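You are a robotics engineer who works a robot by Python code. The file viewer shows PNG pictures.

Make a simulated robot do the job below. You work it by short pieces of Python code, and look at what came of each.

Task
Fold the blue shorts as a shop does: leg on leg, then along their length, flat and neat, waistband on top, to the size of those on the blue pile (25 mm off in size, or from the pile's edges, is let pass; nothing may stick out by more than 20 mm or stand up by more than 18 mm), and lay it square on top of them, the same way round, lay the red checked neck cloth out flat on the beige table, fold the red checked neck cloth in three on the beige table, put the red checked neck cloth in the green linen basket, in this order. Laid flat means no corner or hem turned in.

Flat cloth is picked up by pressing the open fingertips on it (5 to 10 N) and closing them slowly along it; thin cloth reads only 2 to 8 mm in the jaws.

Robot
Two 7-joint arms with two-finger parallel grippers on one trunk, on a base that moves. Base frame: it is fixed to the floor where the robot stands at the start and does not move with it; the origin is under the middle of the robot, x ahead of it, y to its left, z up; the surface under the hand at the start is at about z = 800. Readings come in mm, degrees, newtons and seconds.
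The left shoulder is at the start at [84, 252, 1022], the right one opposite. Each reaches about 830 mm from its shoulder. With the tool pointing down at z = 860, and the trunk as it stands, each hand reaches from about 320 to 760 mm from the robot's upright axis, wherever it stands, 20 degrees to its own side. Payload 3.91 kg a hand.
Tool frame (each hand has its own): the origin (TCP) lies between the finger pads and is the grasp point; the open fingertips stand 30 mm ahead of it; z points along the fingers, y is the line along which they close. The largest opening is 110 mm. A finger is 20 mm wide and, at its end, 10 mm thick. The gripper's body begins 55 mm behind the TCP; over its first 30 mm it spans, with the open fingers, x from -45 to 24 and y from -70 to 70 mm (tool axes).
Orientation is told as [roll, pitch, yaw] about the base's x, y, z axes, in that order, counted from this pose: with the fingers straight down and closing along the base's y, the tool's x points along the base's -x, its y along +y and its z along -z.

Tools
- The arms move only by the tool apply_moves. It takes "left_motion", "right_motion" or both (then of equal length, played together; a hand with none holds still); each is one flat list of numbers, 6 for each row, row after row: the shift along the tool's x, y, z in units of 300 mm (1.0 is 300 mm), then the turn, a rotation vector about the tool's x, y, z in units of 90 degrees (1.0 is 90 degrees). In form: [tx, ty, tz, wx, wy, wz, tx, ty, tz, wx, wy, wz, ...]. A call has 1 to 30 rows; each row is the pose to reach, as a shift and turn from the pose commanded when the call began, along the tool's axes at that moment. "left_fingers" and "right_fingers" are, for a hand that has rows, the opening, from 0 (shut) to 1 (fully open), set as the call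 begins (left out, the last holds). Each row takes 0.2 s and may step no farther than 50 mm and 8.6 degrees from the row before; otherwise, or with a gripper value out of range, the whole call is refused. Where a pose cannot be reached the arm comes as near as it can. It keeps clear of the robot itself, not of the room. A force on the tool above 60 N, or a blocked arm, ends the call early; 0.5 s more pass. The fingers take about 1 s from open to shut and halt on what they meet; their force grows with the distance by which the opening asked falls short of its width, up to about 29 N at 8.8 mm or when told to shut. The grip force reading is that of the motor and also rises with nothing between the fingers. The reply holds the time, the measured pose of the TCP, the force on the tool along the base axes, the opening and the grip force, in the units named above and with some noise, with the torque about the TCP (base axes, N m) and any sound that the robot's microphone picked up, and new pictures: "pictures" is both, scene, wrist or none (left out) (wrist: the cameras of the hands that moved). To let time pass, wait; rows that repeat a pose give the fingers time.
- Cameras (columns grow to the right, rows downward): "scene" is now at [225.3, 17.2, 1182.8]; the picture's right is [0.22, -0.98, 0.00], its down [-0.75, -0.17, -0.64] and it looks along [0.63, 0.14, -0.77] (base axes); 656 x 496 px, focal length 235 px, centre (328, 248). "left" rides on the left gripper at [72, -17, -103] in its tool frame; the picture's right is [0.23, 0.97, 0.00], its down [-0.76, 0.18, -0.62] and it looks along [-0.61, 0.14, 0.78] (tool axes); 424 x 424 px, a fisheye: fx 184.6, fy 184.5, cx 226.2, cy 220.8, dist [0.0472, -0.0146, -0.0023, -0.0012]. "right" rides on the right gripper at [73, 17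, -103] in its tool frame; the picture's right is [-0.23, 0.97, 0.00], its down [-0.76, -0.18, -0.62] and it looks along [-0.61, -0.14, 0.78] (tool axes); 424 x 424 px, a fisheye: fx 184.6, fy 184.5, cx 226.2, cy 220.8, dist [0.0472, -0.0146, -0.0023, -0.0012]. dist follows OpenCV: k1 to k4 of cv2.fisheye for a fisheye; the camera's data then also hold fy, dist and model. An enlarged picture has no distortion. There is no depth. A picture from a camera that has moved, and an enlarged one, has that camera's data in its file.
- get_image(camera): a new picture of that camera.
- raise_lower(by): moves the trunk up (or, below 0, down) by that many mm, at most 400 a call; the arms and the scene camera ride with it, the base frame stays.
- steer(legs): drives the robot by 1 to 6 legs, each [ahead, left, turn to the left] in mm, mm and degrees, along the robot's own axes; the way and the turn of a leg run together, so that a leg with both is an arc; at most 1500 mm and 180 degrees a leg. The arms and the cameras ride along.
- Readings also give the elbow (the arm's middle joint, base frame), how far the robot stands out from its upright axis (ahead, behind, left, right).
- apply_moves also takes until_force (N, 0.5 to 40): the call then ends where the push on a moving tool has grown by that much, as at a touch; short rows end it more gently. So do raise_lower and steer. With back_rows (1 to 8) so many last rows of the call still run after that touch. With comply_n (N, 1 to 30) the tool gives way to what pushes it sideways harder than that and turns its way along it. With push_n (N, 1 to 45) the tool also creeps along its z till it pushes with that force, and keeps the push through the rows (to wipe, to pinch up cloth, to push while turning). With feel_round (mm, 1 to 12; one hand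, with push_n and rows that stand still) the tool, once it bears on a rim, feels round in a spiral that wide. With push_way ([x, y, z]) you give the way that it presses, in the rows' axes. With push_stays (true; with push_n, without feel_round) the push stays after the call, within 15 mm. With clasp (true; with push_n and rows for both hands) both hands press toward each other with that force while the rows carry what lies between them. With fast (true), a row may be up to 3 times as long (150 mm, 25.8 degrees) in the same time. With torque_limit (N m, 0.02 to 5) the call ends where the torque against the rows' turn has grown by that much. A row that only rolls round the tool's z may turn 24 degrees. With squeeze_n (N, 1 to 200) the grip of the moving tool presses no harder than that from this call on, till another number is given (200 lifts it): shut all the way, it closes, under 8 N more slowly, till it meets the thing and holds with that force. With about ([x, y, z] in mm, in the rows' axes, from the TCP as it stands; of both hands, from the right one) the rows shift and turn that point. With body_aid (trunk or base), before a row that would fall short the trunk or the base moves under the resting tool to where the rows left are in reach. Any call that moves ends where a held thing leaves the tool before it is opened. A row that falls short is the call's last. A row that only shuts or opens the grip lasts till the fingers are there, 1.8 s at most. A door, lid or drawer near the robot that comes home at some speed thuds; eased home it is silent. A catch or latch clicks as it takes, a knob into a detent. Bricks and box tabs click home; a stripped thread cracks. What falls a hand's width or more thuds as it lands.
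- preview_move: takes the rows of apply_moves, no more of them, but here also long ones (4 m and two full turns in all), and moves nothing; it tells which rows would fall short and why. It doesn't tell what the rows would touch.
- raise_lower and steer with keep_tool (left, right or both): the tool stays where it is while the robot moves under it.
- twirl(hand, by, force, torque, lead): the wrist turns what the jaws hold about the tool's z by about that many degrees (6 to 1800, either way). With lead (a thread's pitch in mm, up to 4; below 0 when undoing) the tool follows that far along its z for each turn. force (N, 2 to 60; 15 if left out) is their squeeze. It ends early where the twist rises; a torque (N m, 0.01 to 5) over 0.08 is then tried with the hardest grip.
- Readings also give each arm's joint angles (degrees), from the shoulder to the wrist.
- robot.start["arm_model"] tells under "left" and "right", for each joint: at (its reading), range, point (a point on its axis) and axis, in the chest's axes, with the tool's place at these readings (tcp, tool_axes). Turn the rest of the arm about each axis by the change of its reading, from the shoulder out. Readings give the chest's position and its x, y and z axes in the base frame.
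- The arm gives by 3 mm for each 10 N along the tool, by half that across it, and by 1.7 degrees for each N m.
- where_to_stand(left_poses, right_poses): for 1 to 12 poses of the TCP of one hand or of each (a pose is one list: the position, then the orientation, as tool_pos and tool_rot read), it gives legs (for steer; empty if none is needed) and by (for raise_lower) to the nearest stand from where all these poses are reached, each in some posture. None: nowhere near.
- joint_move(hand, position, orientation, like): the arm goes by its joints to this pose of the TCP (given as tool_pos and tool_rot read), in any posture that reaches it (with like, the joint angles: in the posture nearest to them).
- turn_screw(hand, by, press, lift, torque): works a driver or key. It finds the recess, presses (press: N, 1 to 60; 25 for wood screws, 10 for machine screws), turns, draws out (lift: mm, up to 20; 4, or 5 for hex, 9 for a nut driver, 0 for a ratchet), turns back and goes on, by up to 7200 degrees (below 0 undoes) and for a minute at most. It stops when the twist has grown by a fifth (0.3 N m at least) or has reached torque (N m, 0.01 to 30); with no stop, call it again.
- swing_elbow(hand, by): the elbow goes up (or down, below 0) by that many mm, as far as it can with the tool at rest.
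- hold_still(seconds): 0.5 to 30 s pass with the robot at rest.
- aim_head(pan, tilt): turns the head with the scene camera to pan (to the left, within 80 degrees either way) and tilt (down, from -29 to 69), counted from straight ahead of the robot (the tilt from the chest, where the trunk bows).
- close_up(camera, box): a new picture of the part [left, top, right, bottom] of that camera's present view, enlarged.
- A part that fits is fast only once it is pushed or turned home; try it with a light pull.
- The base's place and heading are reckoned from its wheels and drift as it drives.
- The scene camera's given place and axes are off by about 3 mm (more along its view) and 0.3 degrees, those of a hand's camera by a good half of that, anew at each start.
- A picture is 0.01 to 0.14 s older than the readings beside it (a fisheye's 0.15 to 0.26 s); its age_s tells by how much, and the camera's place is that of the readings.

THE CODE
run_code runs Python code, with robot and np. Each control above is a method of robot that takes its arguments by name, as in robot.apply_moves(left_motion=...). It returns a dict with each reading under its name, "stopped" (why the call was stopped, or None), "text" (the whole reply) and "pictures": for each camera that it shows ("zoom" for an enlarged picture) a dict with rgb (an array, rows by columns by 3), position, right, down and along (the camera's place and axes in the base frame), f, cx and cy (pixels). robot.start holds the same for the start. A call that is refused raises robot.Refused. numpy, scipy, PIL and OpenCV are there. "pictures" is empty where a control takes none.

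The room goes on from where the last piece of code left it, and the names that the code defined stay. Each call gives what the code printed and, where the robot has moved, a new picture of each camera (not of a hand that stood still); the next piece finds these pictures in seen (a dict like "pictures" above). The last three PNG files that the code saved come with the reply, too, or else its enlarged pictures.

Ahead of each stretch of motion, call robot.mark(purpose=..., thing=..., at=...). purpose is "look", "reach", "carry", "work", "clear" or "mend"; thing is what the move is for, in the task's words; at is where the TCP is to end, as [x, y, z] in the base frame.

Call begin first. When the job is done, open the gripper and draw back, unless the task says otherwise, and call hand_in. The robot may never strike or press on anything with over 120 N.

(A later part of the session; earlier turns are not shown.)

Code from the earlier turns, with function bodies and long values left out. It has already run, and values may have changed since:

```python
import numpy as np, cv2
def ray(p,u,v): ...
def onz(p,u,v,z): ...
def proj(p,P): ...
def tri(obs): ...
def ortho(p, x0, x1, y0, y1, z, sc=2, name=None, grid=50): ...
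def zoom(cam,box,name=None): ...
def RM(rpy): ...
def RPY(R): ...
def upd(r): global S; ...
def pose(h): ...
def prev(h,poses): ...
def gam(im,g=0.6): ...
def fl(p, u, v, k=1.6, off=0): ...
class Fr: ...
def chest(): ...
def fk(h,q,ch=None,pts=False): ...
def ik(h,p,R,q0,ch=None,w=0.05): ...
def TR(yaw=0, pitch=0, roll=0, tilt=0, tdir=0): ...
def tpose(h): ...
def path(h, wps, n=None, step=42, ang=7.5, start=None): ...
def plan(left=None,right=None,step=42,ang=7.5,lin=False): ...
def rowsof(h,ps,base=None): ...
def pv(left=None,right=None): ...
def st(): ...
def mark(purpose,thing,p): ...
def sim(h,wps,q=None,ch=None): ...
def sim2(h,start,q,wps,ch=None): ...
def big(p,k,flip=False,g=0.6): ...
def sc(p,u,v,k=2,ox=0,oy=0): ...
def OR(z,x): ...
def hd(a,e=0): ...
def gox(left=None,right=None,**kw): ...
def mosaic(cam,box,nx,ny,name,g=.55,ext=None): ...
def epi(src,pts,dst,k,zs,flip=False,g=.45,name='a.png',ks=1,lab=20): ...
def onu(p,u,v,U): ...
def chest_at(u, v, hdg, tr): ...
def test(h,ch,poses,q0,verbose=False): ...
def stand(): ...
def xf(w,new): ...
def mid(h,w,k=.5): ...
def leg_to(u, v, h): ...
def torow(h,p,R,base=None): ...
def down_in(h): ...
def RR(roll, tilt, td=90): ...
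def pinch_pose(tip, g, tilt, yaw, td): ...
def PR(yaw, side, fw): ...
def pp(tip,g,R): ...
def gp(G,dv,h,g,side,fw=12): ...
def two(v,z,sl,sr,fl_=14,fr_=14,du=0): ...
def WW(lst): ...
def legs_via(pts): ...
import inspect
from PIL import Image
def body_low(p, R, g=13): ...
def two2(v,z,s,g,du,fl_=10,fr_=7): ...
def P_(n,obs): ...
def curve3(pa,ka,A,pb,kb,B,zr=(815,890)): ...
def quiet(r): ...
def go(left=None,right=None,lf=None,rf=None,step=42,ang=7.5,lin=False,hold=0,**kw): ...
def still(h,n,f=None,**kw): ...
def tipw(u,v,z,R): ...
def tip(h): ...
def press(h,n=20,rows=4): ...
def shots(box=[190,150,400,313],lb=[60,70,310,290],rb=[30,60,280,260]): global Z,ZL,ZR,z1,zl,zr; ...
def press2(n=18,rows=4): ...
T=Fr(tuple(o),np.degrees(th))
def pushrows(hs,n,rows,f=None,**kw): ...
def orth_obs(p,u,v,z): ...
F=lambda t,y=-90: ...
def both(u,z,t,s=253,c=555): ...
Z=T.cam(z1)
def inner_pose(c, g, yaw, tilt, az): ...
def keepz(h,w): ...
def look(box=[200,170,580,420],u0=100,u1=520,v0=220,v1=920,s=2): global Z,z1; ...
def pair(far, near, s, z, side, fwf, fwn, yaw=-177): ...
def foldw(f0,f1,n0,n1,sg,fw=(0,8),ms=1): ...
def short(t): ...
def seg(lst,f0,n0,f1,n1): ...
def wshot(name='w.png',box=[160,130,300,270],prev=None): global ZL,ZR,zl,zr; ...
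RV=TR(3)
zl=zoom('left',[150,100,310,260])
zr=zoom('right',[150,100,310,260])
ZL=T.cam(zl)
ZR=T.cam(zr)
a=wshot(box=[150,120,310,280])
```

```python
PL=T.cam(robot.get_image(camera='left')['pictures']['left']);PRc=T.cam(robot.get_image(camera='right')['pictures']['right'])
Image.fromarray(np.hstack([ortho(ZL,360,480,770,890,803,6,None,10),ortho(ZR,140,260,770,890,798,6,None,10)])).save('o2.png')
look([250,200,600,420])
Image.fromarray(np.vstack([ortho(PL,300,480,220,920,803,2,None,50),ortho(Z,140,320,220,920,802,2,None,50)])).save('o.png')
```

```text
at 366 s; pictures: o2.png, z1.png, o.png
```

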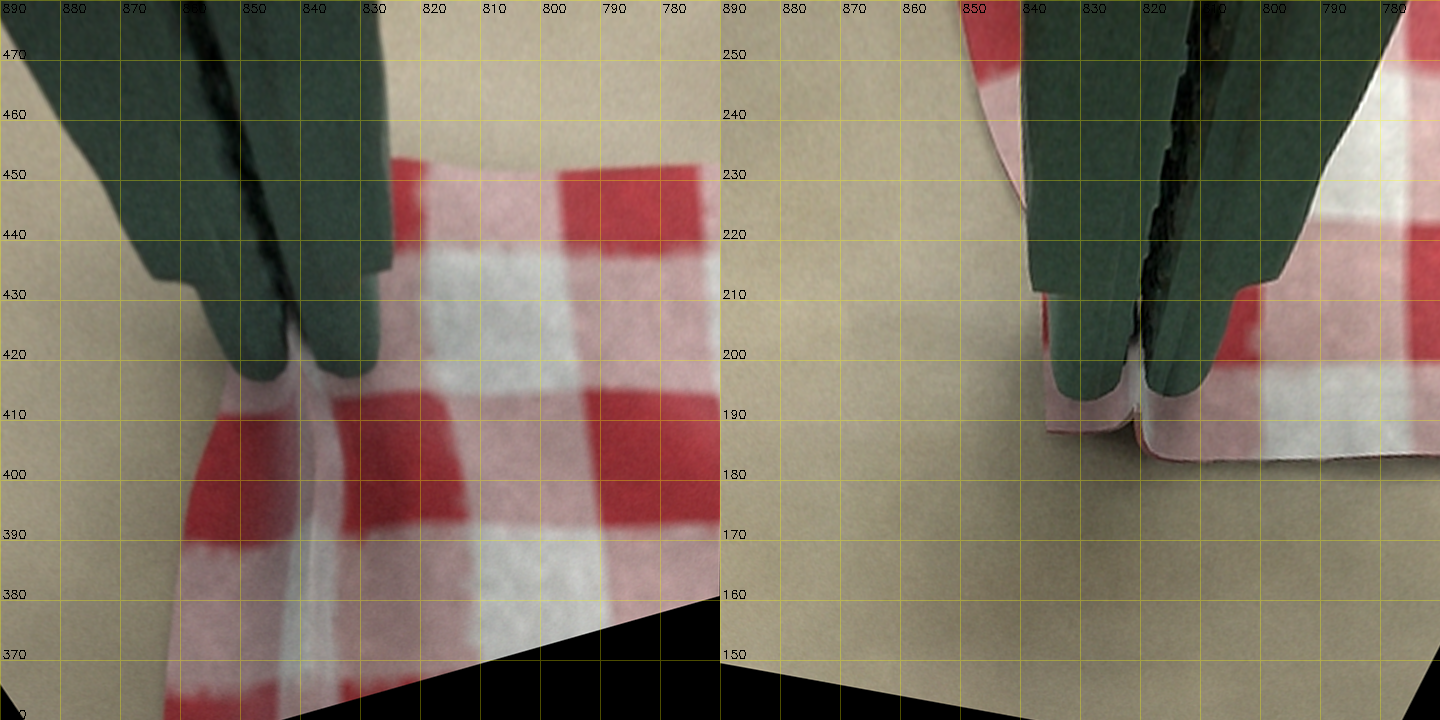

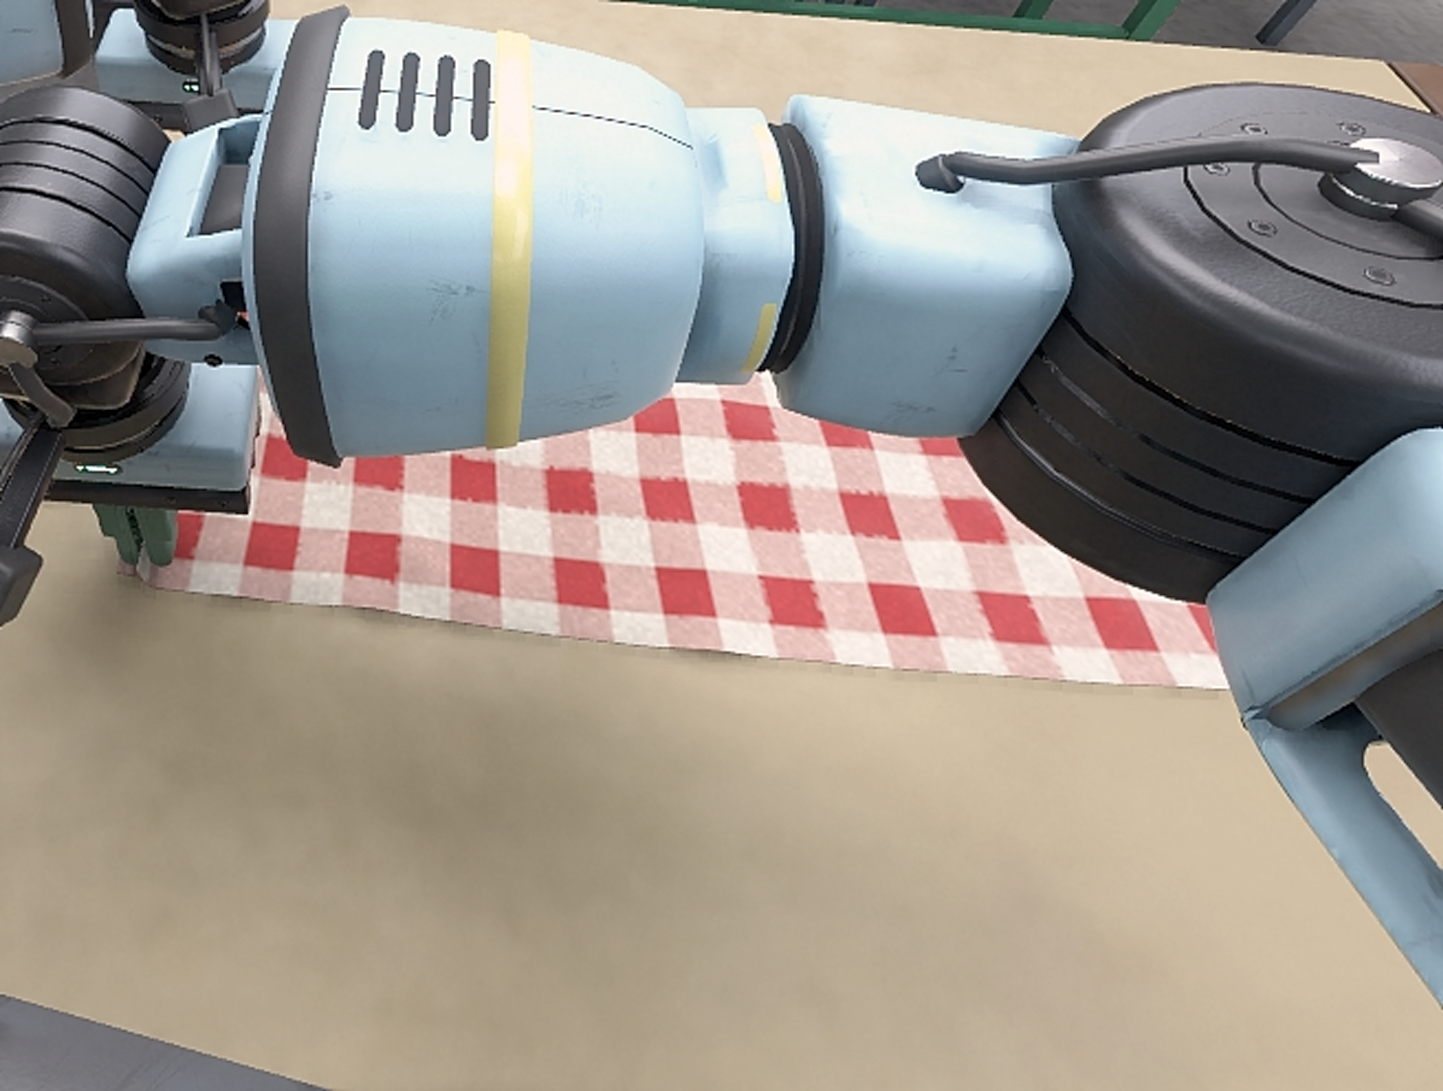

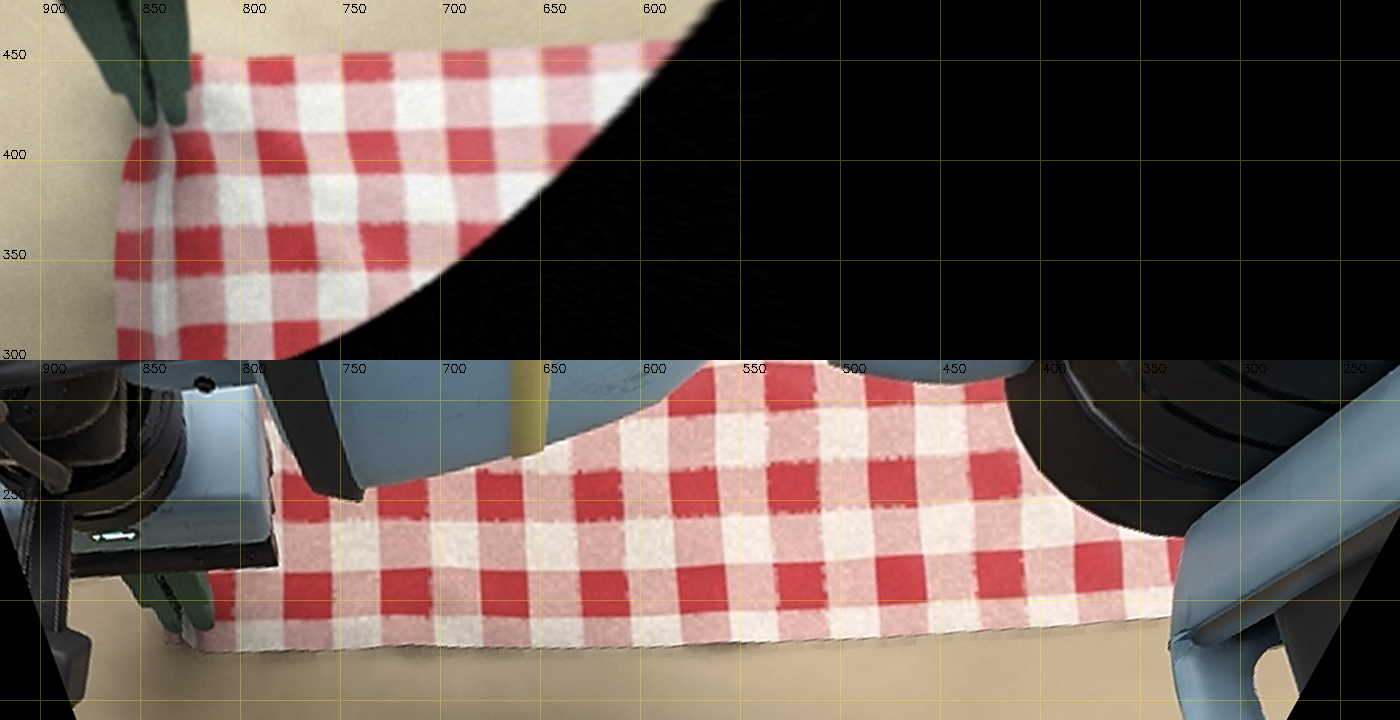

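```python
def seg(lst,f0,n0,f1,n1,yaw=3):
    F_=[];N_=[]
    for t,z,sf,sn,ff,fn in lst:
        f=np.array(f0)+(np.array(f1)-f0)*t;n=np.array(n0)+(np.array(n1)-n0)*t
        F_.append(tipw(f[0],f[1],z+4,PR(yaw,sf,ff)));N_.append(tipw(n[0],n[1],z,PR(yaw,sn,fn)))
    return F_,N_
f0,n0,f1,n1=(426,838),(200,824),(431,559),(205,543)
A_=[(.01,825,0,0,0,0),(.07,865,4,6,1,2),(.2,908,12,16,3,4)]
B_=[(.8,908,12,16,3,4),(.92,862,24,30,7,5),(1,814,34,40,12,5)]
FA,NA=seg(A_,f0,n0,f1,n1);FB,NB=seg(B_,f0,n0,f1,n1)
u_,v_,h_=stand();sb=(u_+3,v_-168,h_)
print(pv(FA+xf(FB[1:],sb),NA+xf(NB[1:],sb)))
def lowest(p,R):
    pts=[p+R@np.array([x,y,z]) for x in(-45,24) for y in(-72,72) for z in(-55,-85)]+[p+R@np.array([x,y,-95]) for x in(60,90) for y in(-35,35)]
    return round(min(a[2] for a in pts))
print(lowest(*FB[-1]),lowest(*NB[-1]))
```

```text
every row is in reach
843 830
at 366 s; pictures: scene
```

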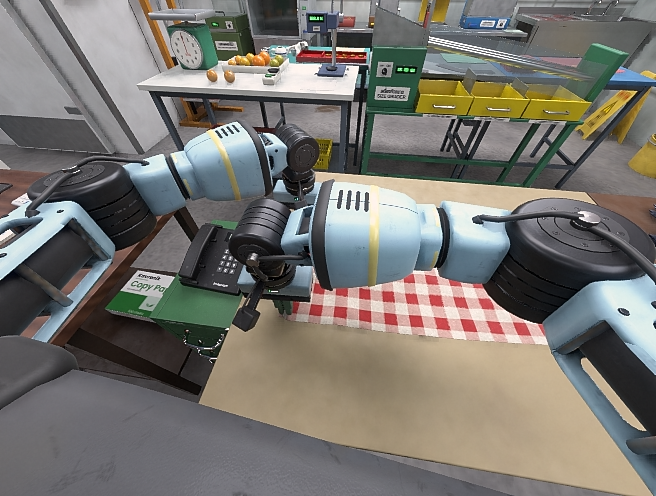

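```python
mark('work','red checked neck cloth',[205,524,837])
gox(FA,NA,step=24)
r=upd(robot.steer(legs=[leg_to(*sb)]));quiet(r)
gox(FB[1:2],NB[1:2],step=20,ang=5);st()
look([200,180,620,430])
PL=T.cam(robot.get_image(camera='left')['pictures']['left']);PRc=T.cam(robot.get_image(camera='right')['pictures']['right'])
Image.fromarray(np.hstack([big(PL,2,g=.75),big(PRc,2,g=.85)])).save('w.png')
```

```text
left [427.  568.5 893.2] [23.8 -7.6 -0.3] F [ 0.1 -0.2  0.4] gap 2.4 29.1 q [ 122    2  -94   56   75 -103   58] elb [ 219.4  739.  1081. ]
right [201.2 550.1 888.1] [29.9 -5.8  0.2] F [-0.3  0.6  0.2] gap 2.4 29.0 q [ 112   24  -85  118 -102   65  -93] elb [ 144.8  149.5 1027.8]
t 372.8 robot [-204.3  543. ] -5.1 trunk [-341.0, 174.0] stopped None
at 375 s; pictures: scene, right, left, z1.png, o.png, w.png
```

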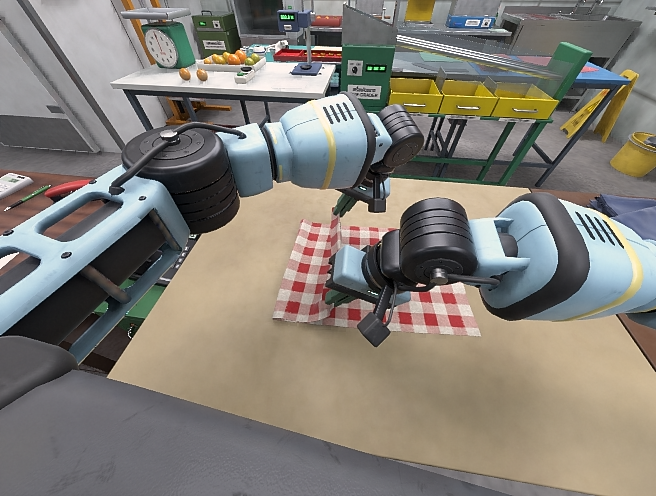

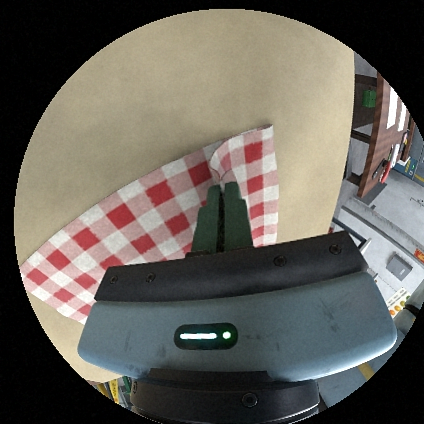

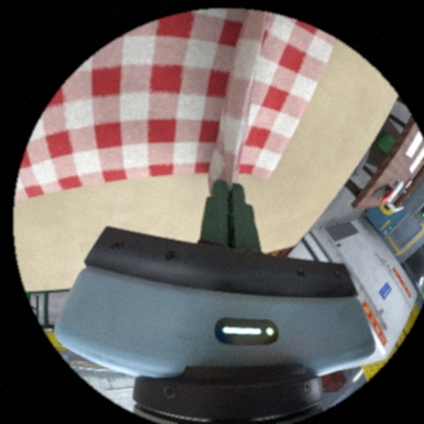

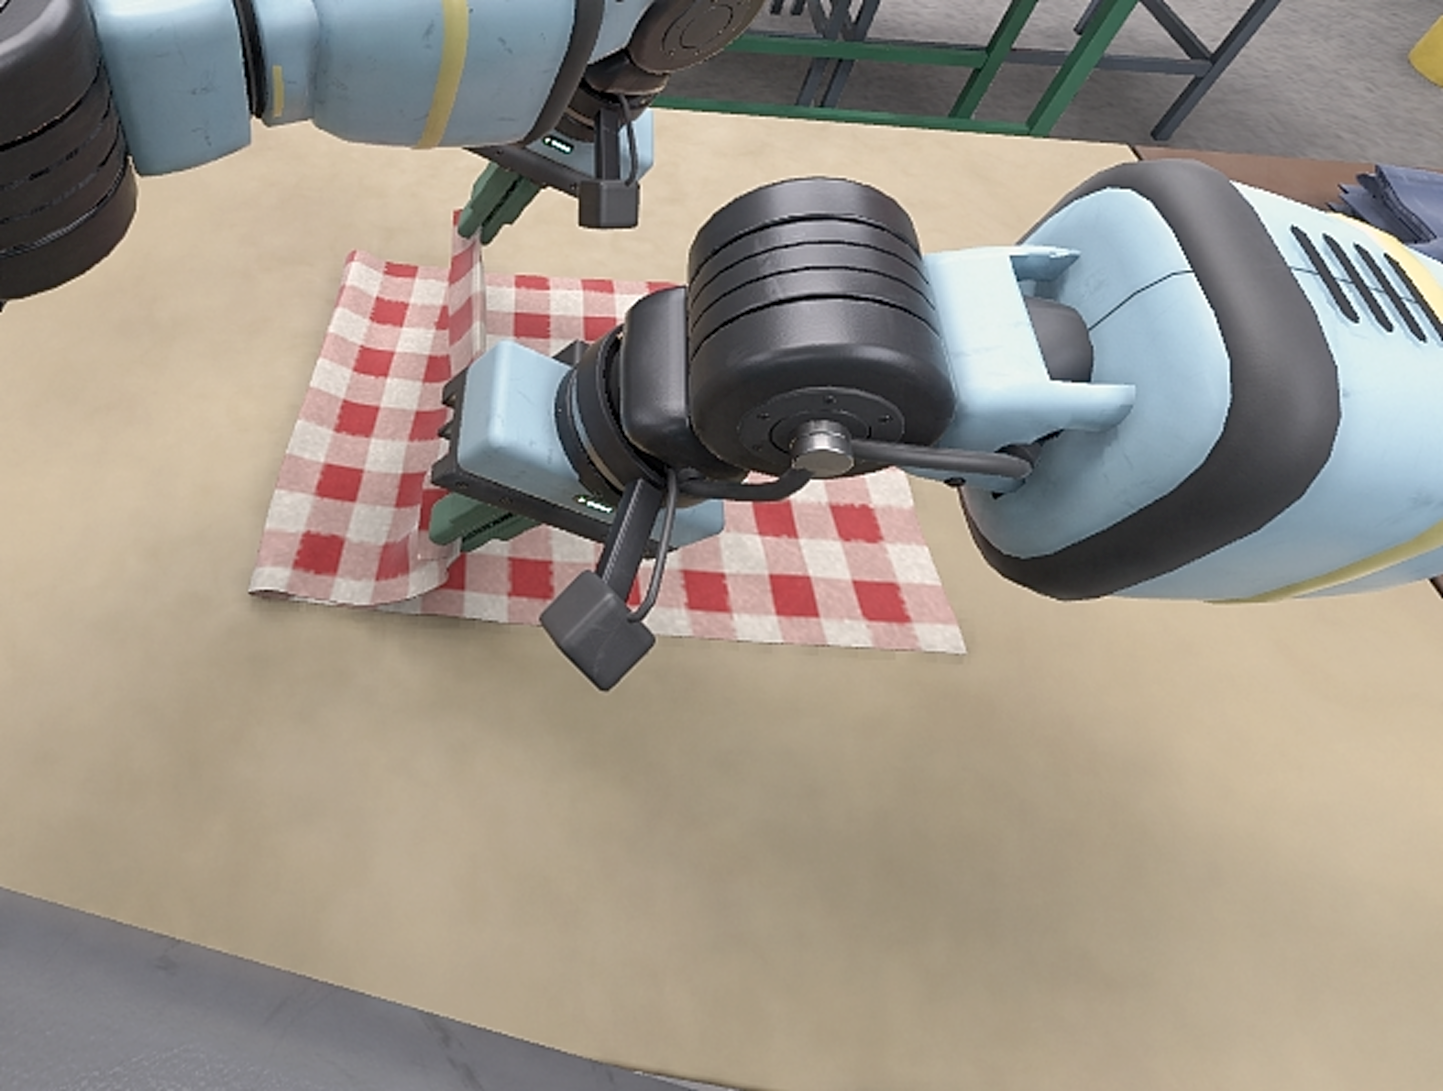

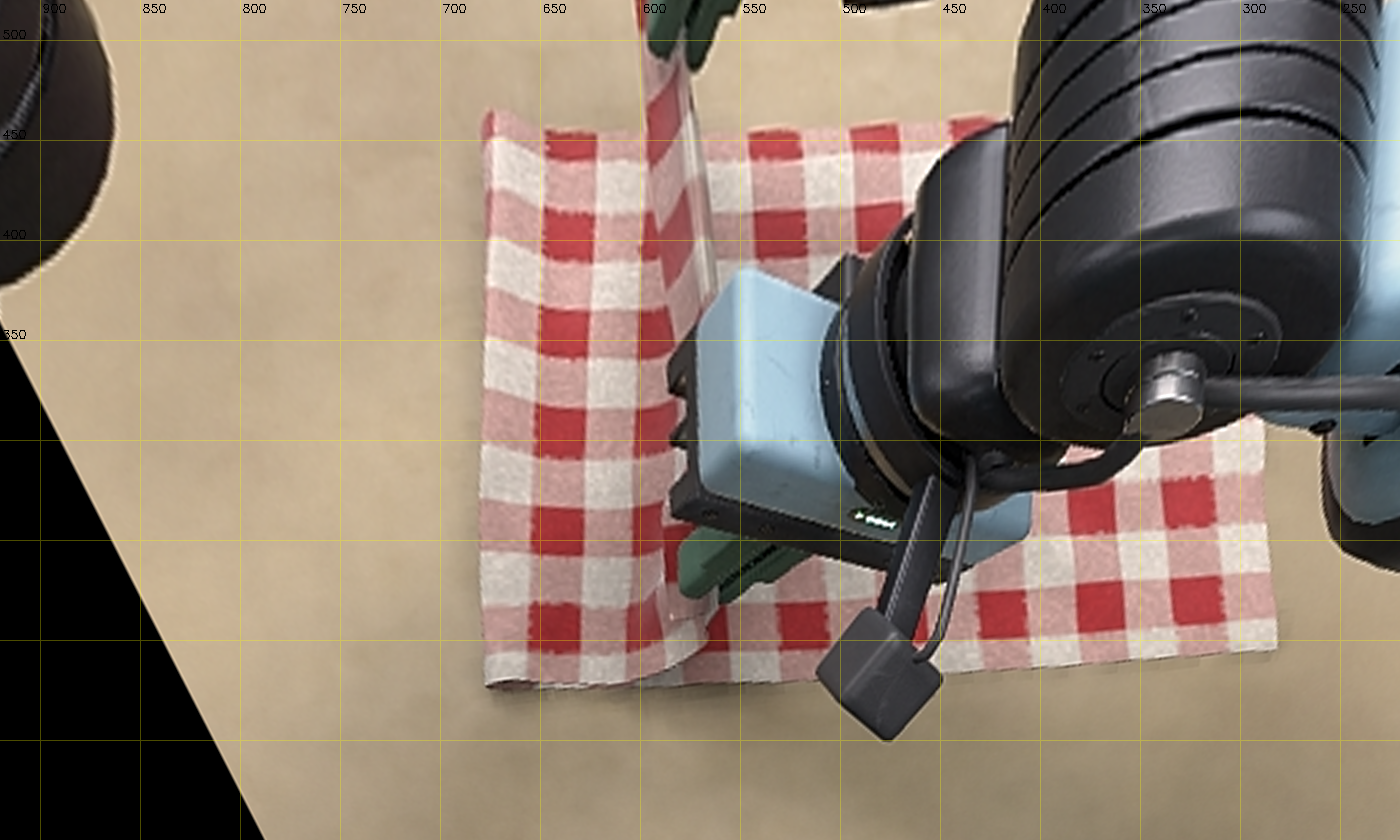

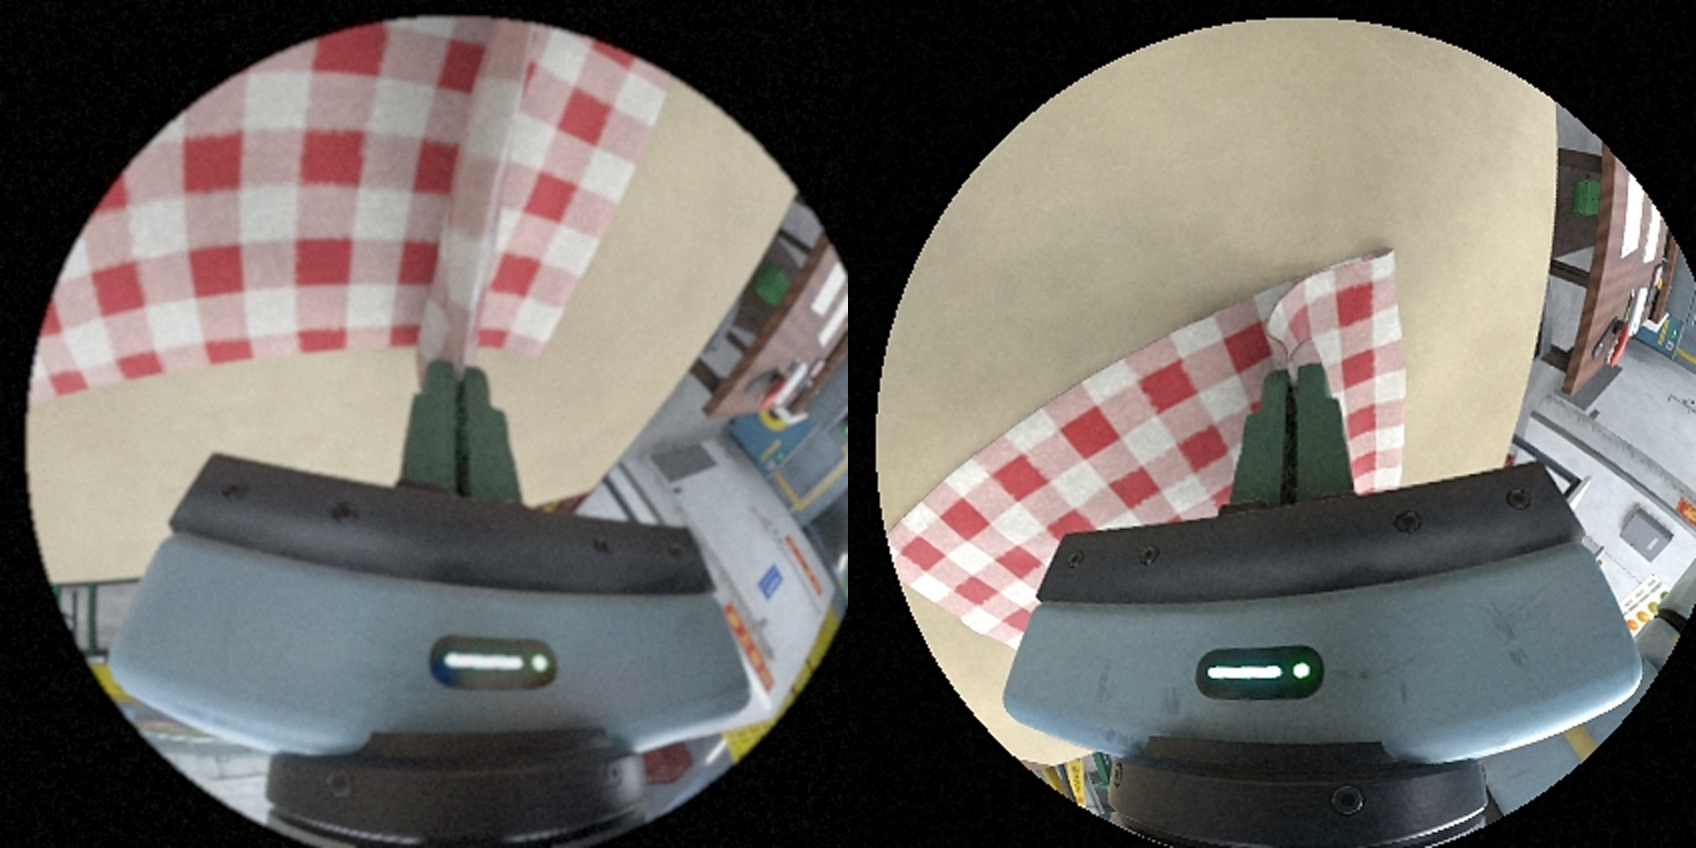

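```python
def hands(vn,z,sf,sn,ff=3,fn=3,dv=16,un=202,uf=428): return tipw(uf,vn+dv,z+4,PR(3,sf,ff)),tipw(un,vn,z,PR(3,sn,fn))
w=[hands(598,903,18,22,5,5),hands(645,932,10,14,dv=20)]
print(pv([x[0] for x in w],[x[1] for x in w]))
mark('mend','red checked neck cloth',[202,640,960])
r=gox([x[0] for x in w],[x[1] for x in w],step=20,ang=5)
def wortho():
    global PL,PRc
    PL=T.cam(robot.get_image(camera='left')['pictures']['left']);PRc=T.cam(robot.get_image(camera='right')['pictures']['right'])
    Image.fromarray(np.hstack([big(PL,2,g=.75),big(PRc,2,g=.85)])).save('w.png')
look([200,180,620,430]);wortho()
```

```text
every row is in reach
at 377 s; pictures: scene, right, left, z1.png, o.png, w.png
```

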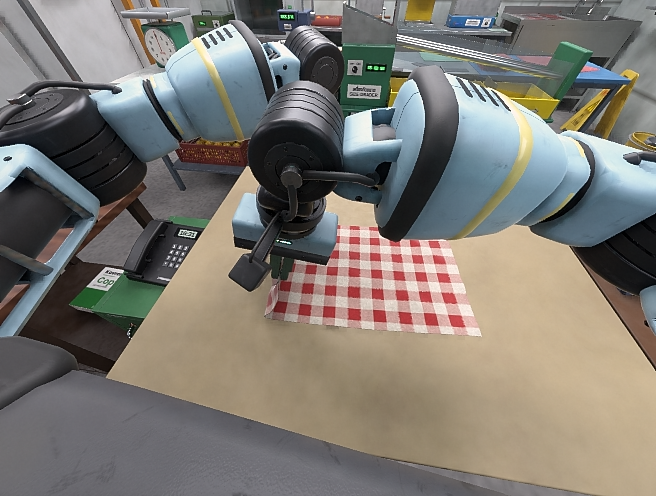

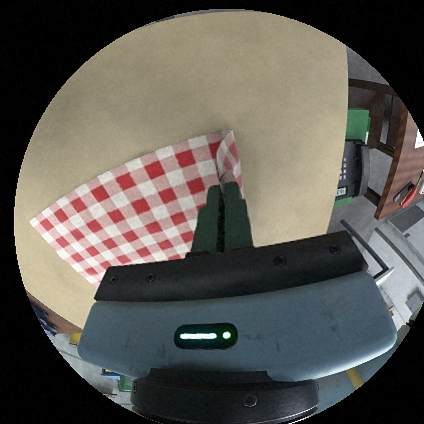

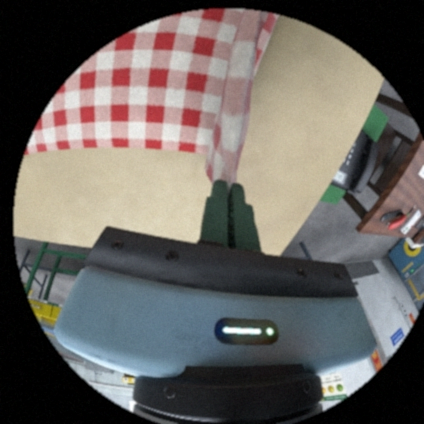

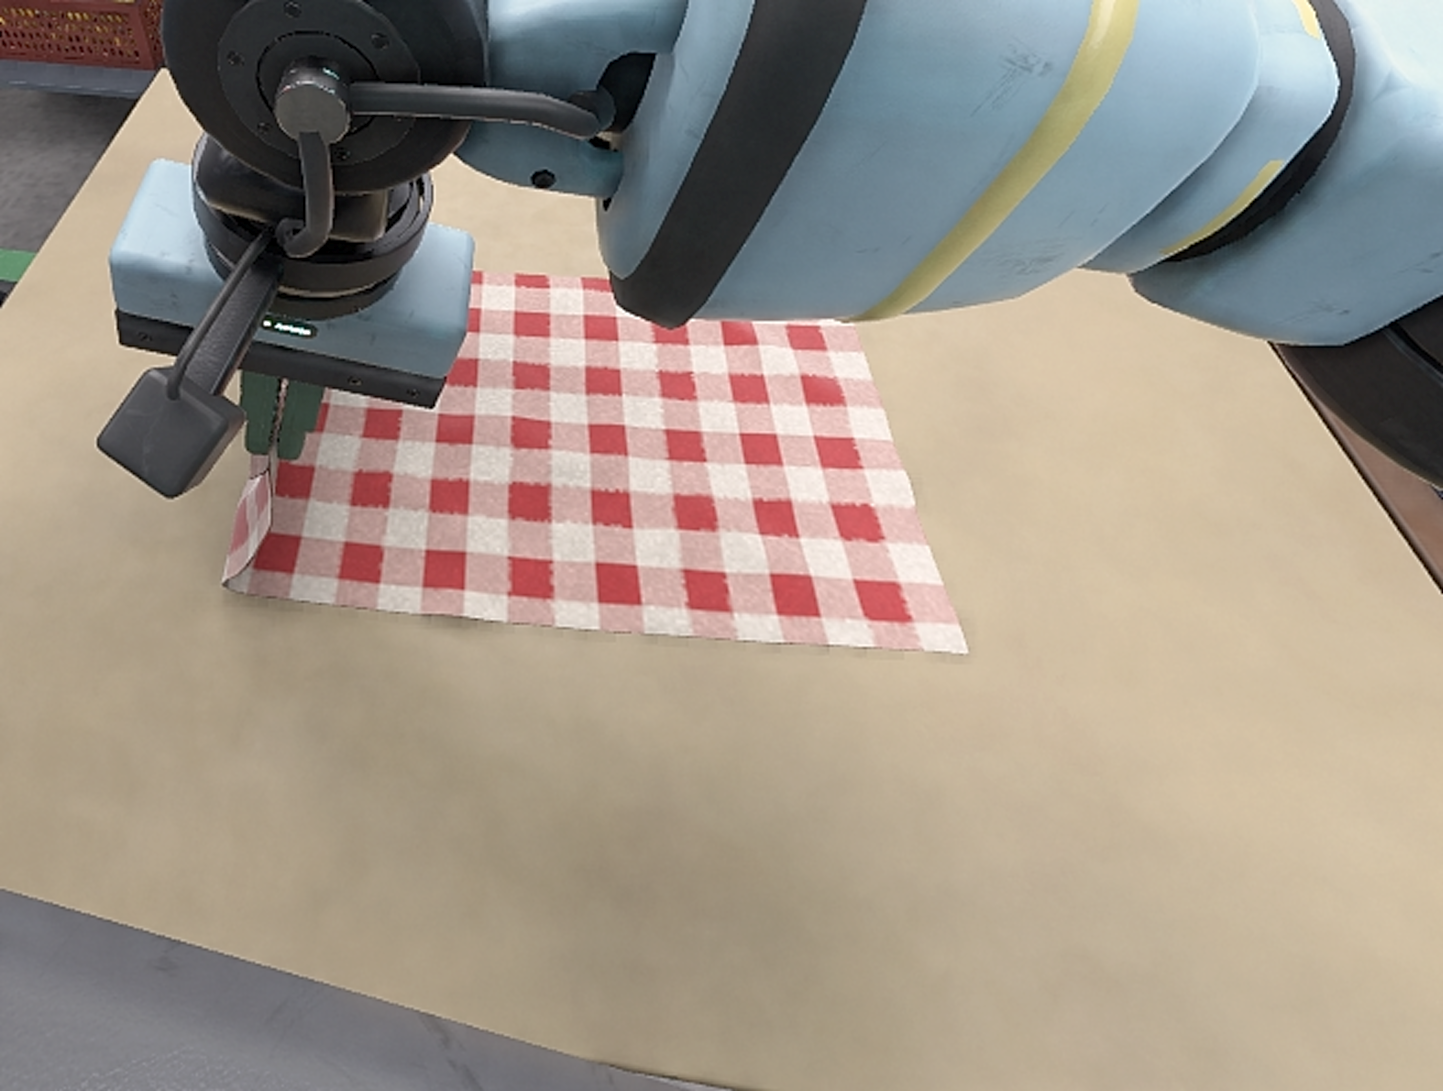

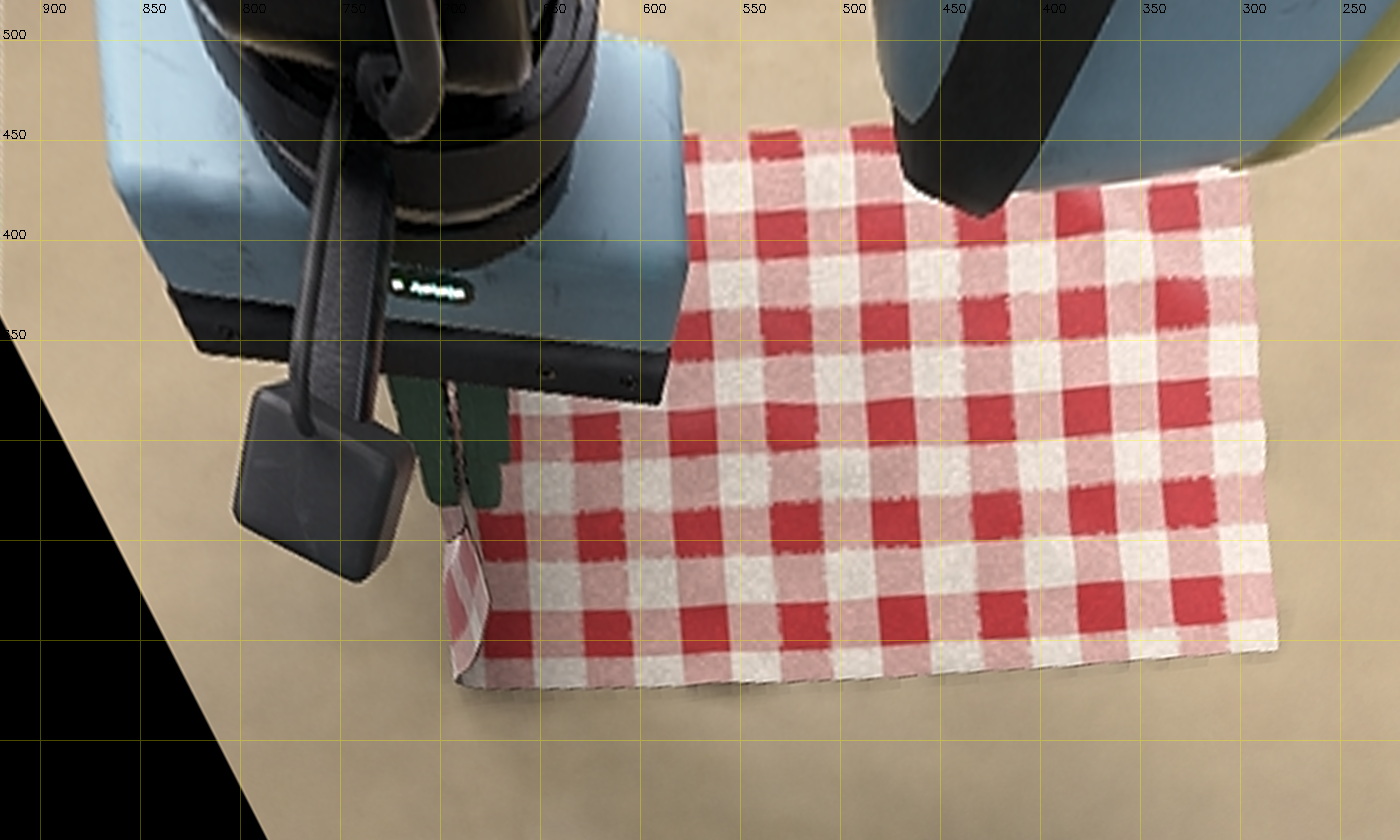

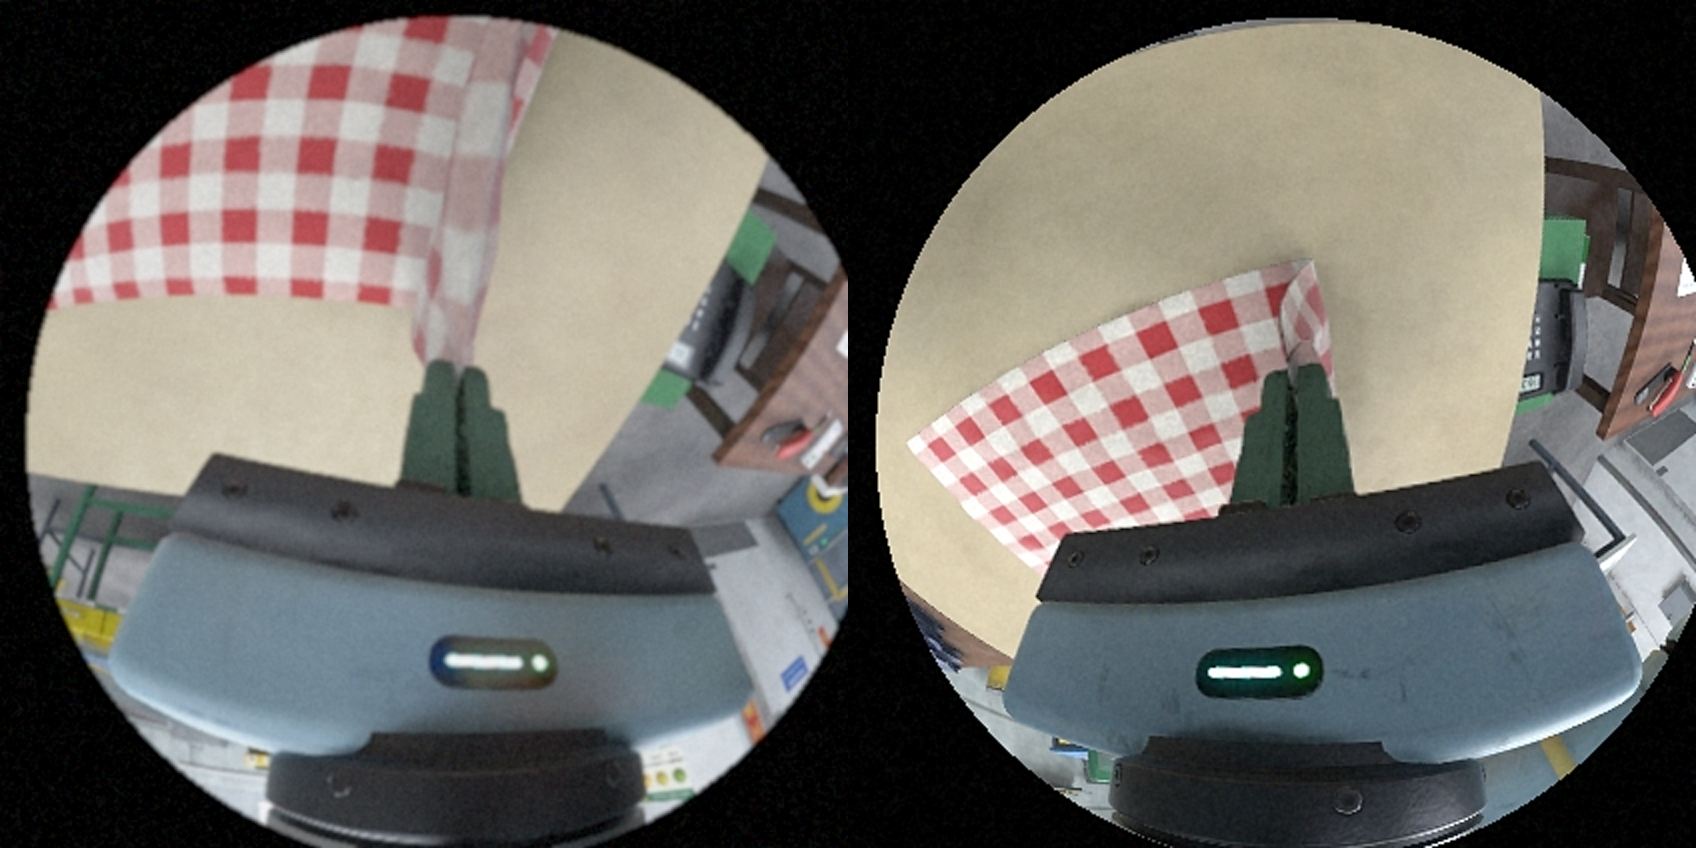

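```python
zl=zoom('left',[140,70,280,210]);ZL=T.cam(zl)
Image.fromarray(np.hstack([cv2.resize(ortho(ZL,340,500,570,730,803,5,None,20),(848,848)),big(zl,2,g=.75)])).save('o.png');print(ZL['position'])
```

```text
[ 348.5  621.3 1059.5]
at 377 s; pictures: o.png
```

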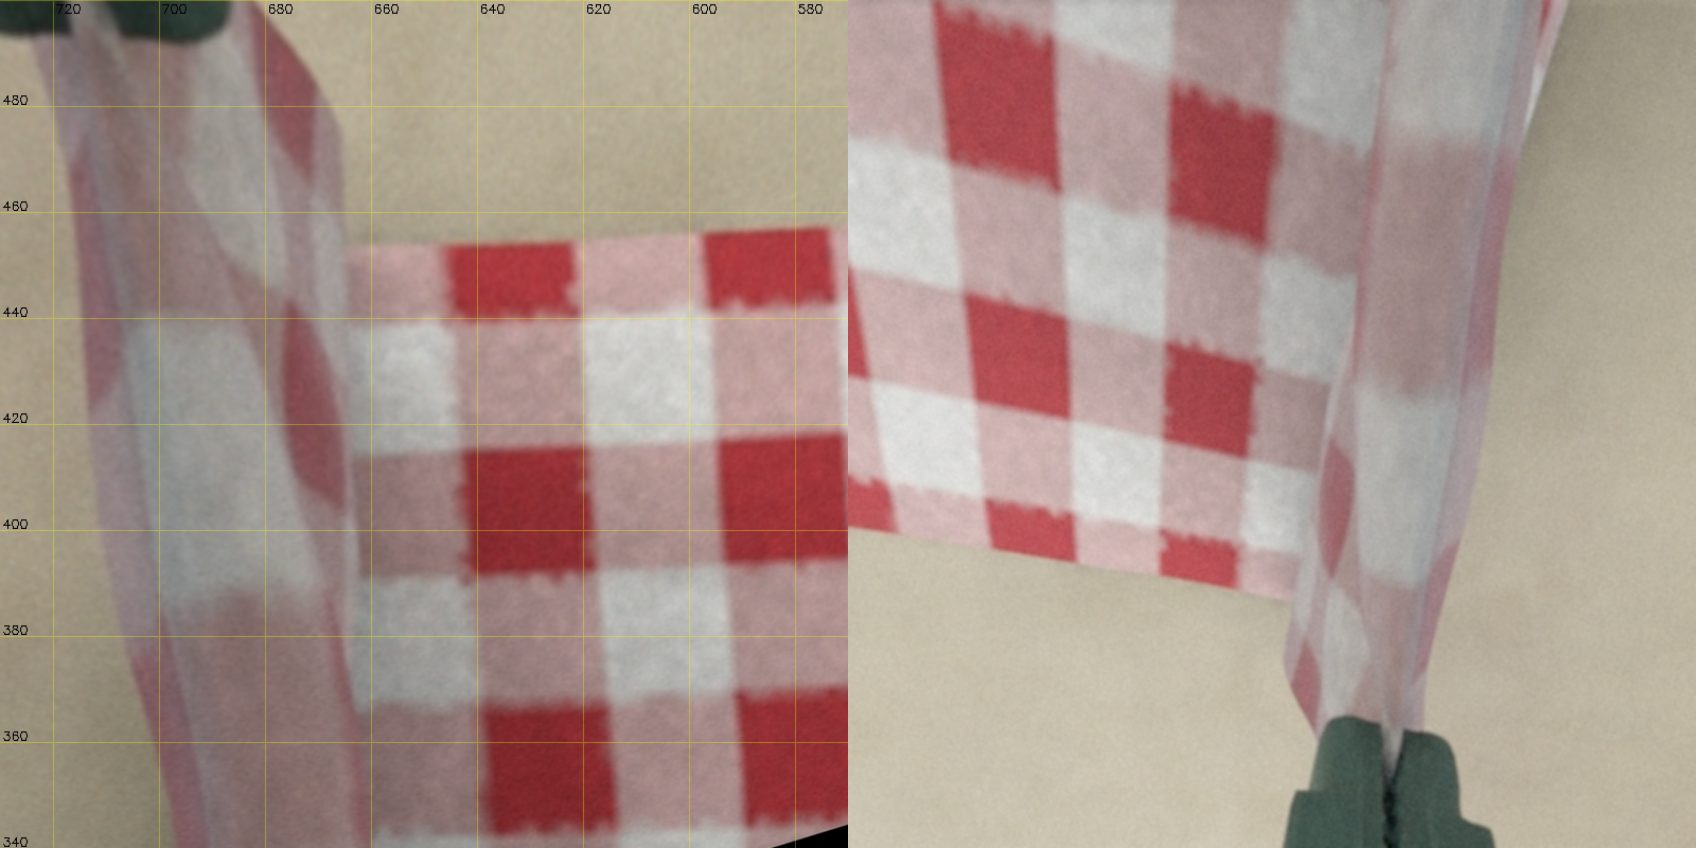

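```python
Image.fromarray(np.hstack([gam(ortho(PL,150,480,560,760,812,3,None,20),.75),gam(ortho(PRc,150,480,560,760,808,3,None,20),.8)])).save('o.png');print(PRc['position'])
```

```text
[ 122.5  624.7 1061.1]
at 377 s; pictures: o.png
```

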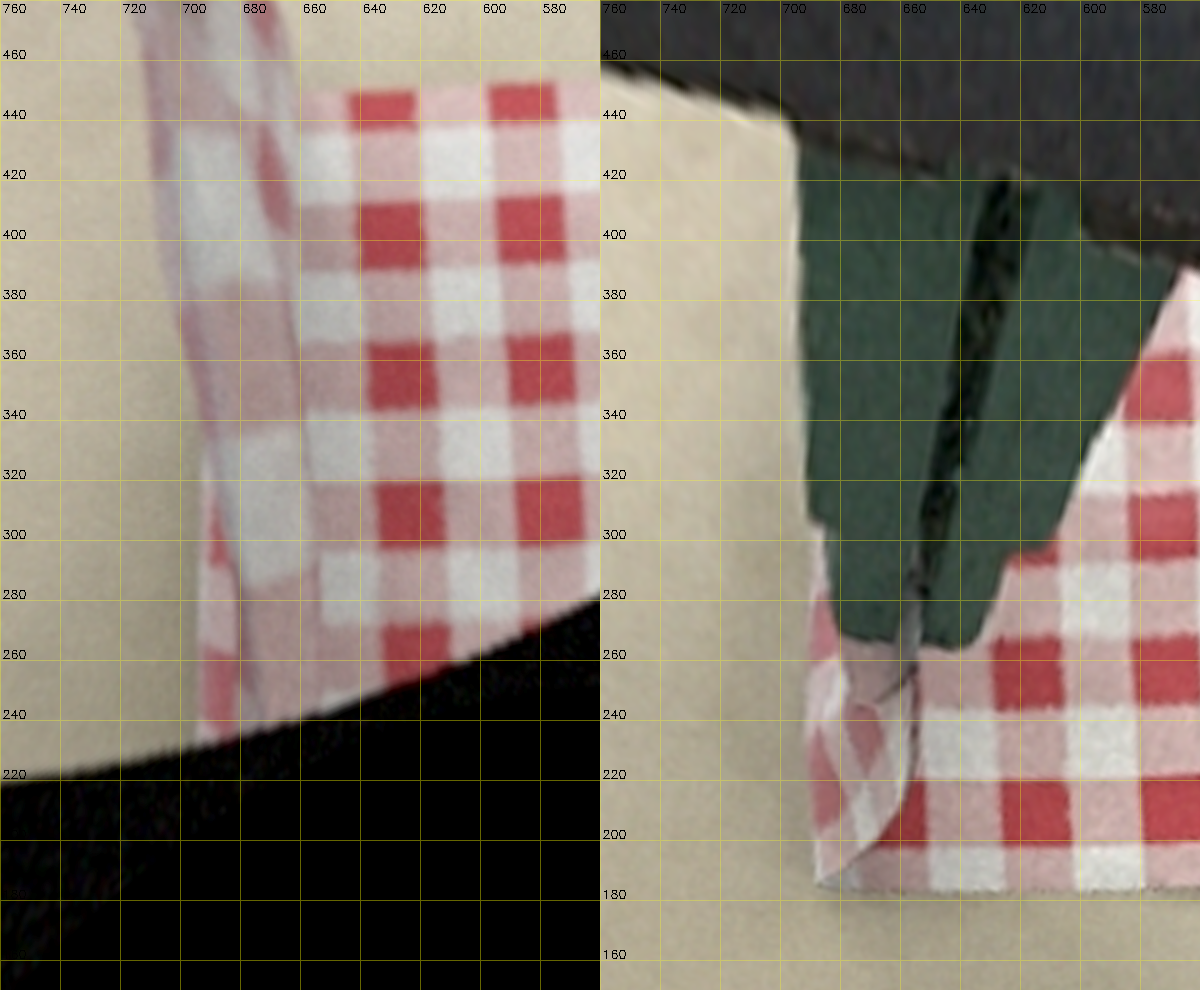

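```python
mark('work','red checked neck cloth',[204,526,837])
w=[hands(618,902,16,20,5,4,dv=20),hands(582,860,25,31,8,5,dv=19,un=203,uf=429),hands(546,814,34,40,12,5,dv=17,un=204,uf=430)]
r=gox([x[0] for x in w],[x[1] for x in w],step=16,ang=4)
look([200,180,620,430]);wortho()
```

```text
at 380 s; pictures: scene, right, left, z1.png, o.png, w.png
```

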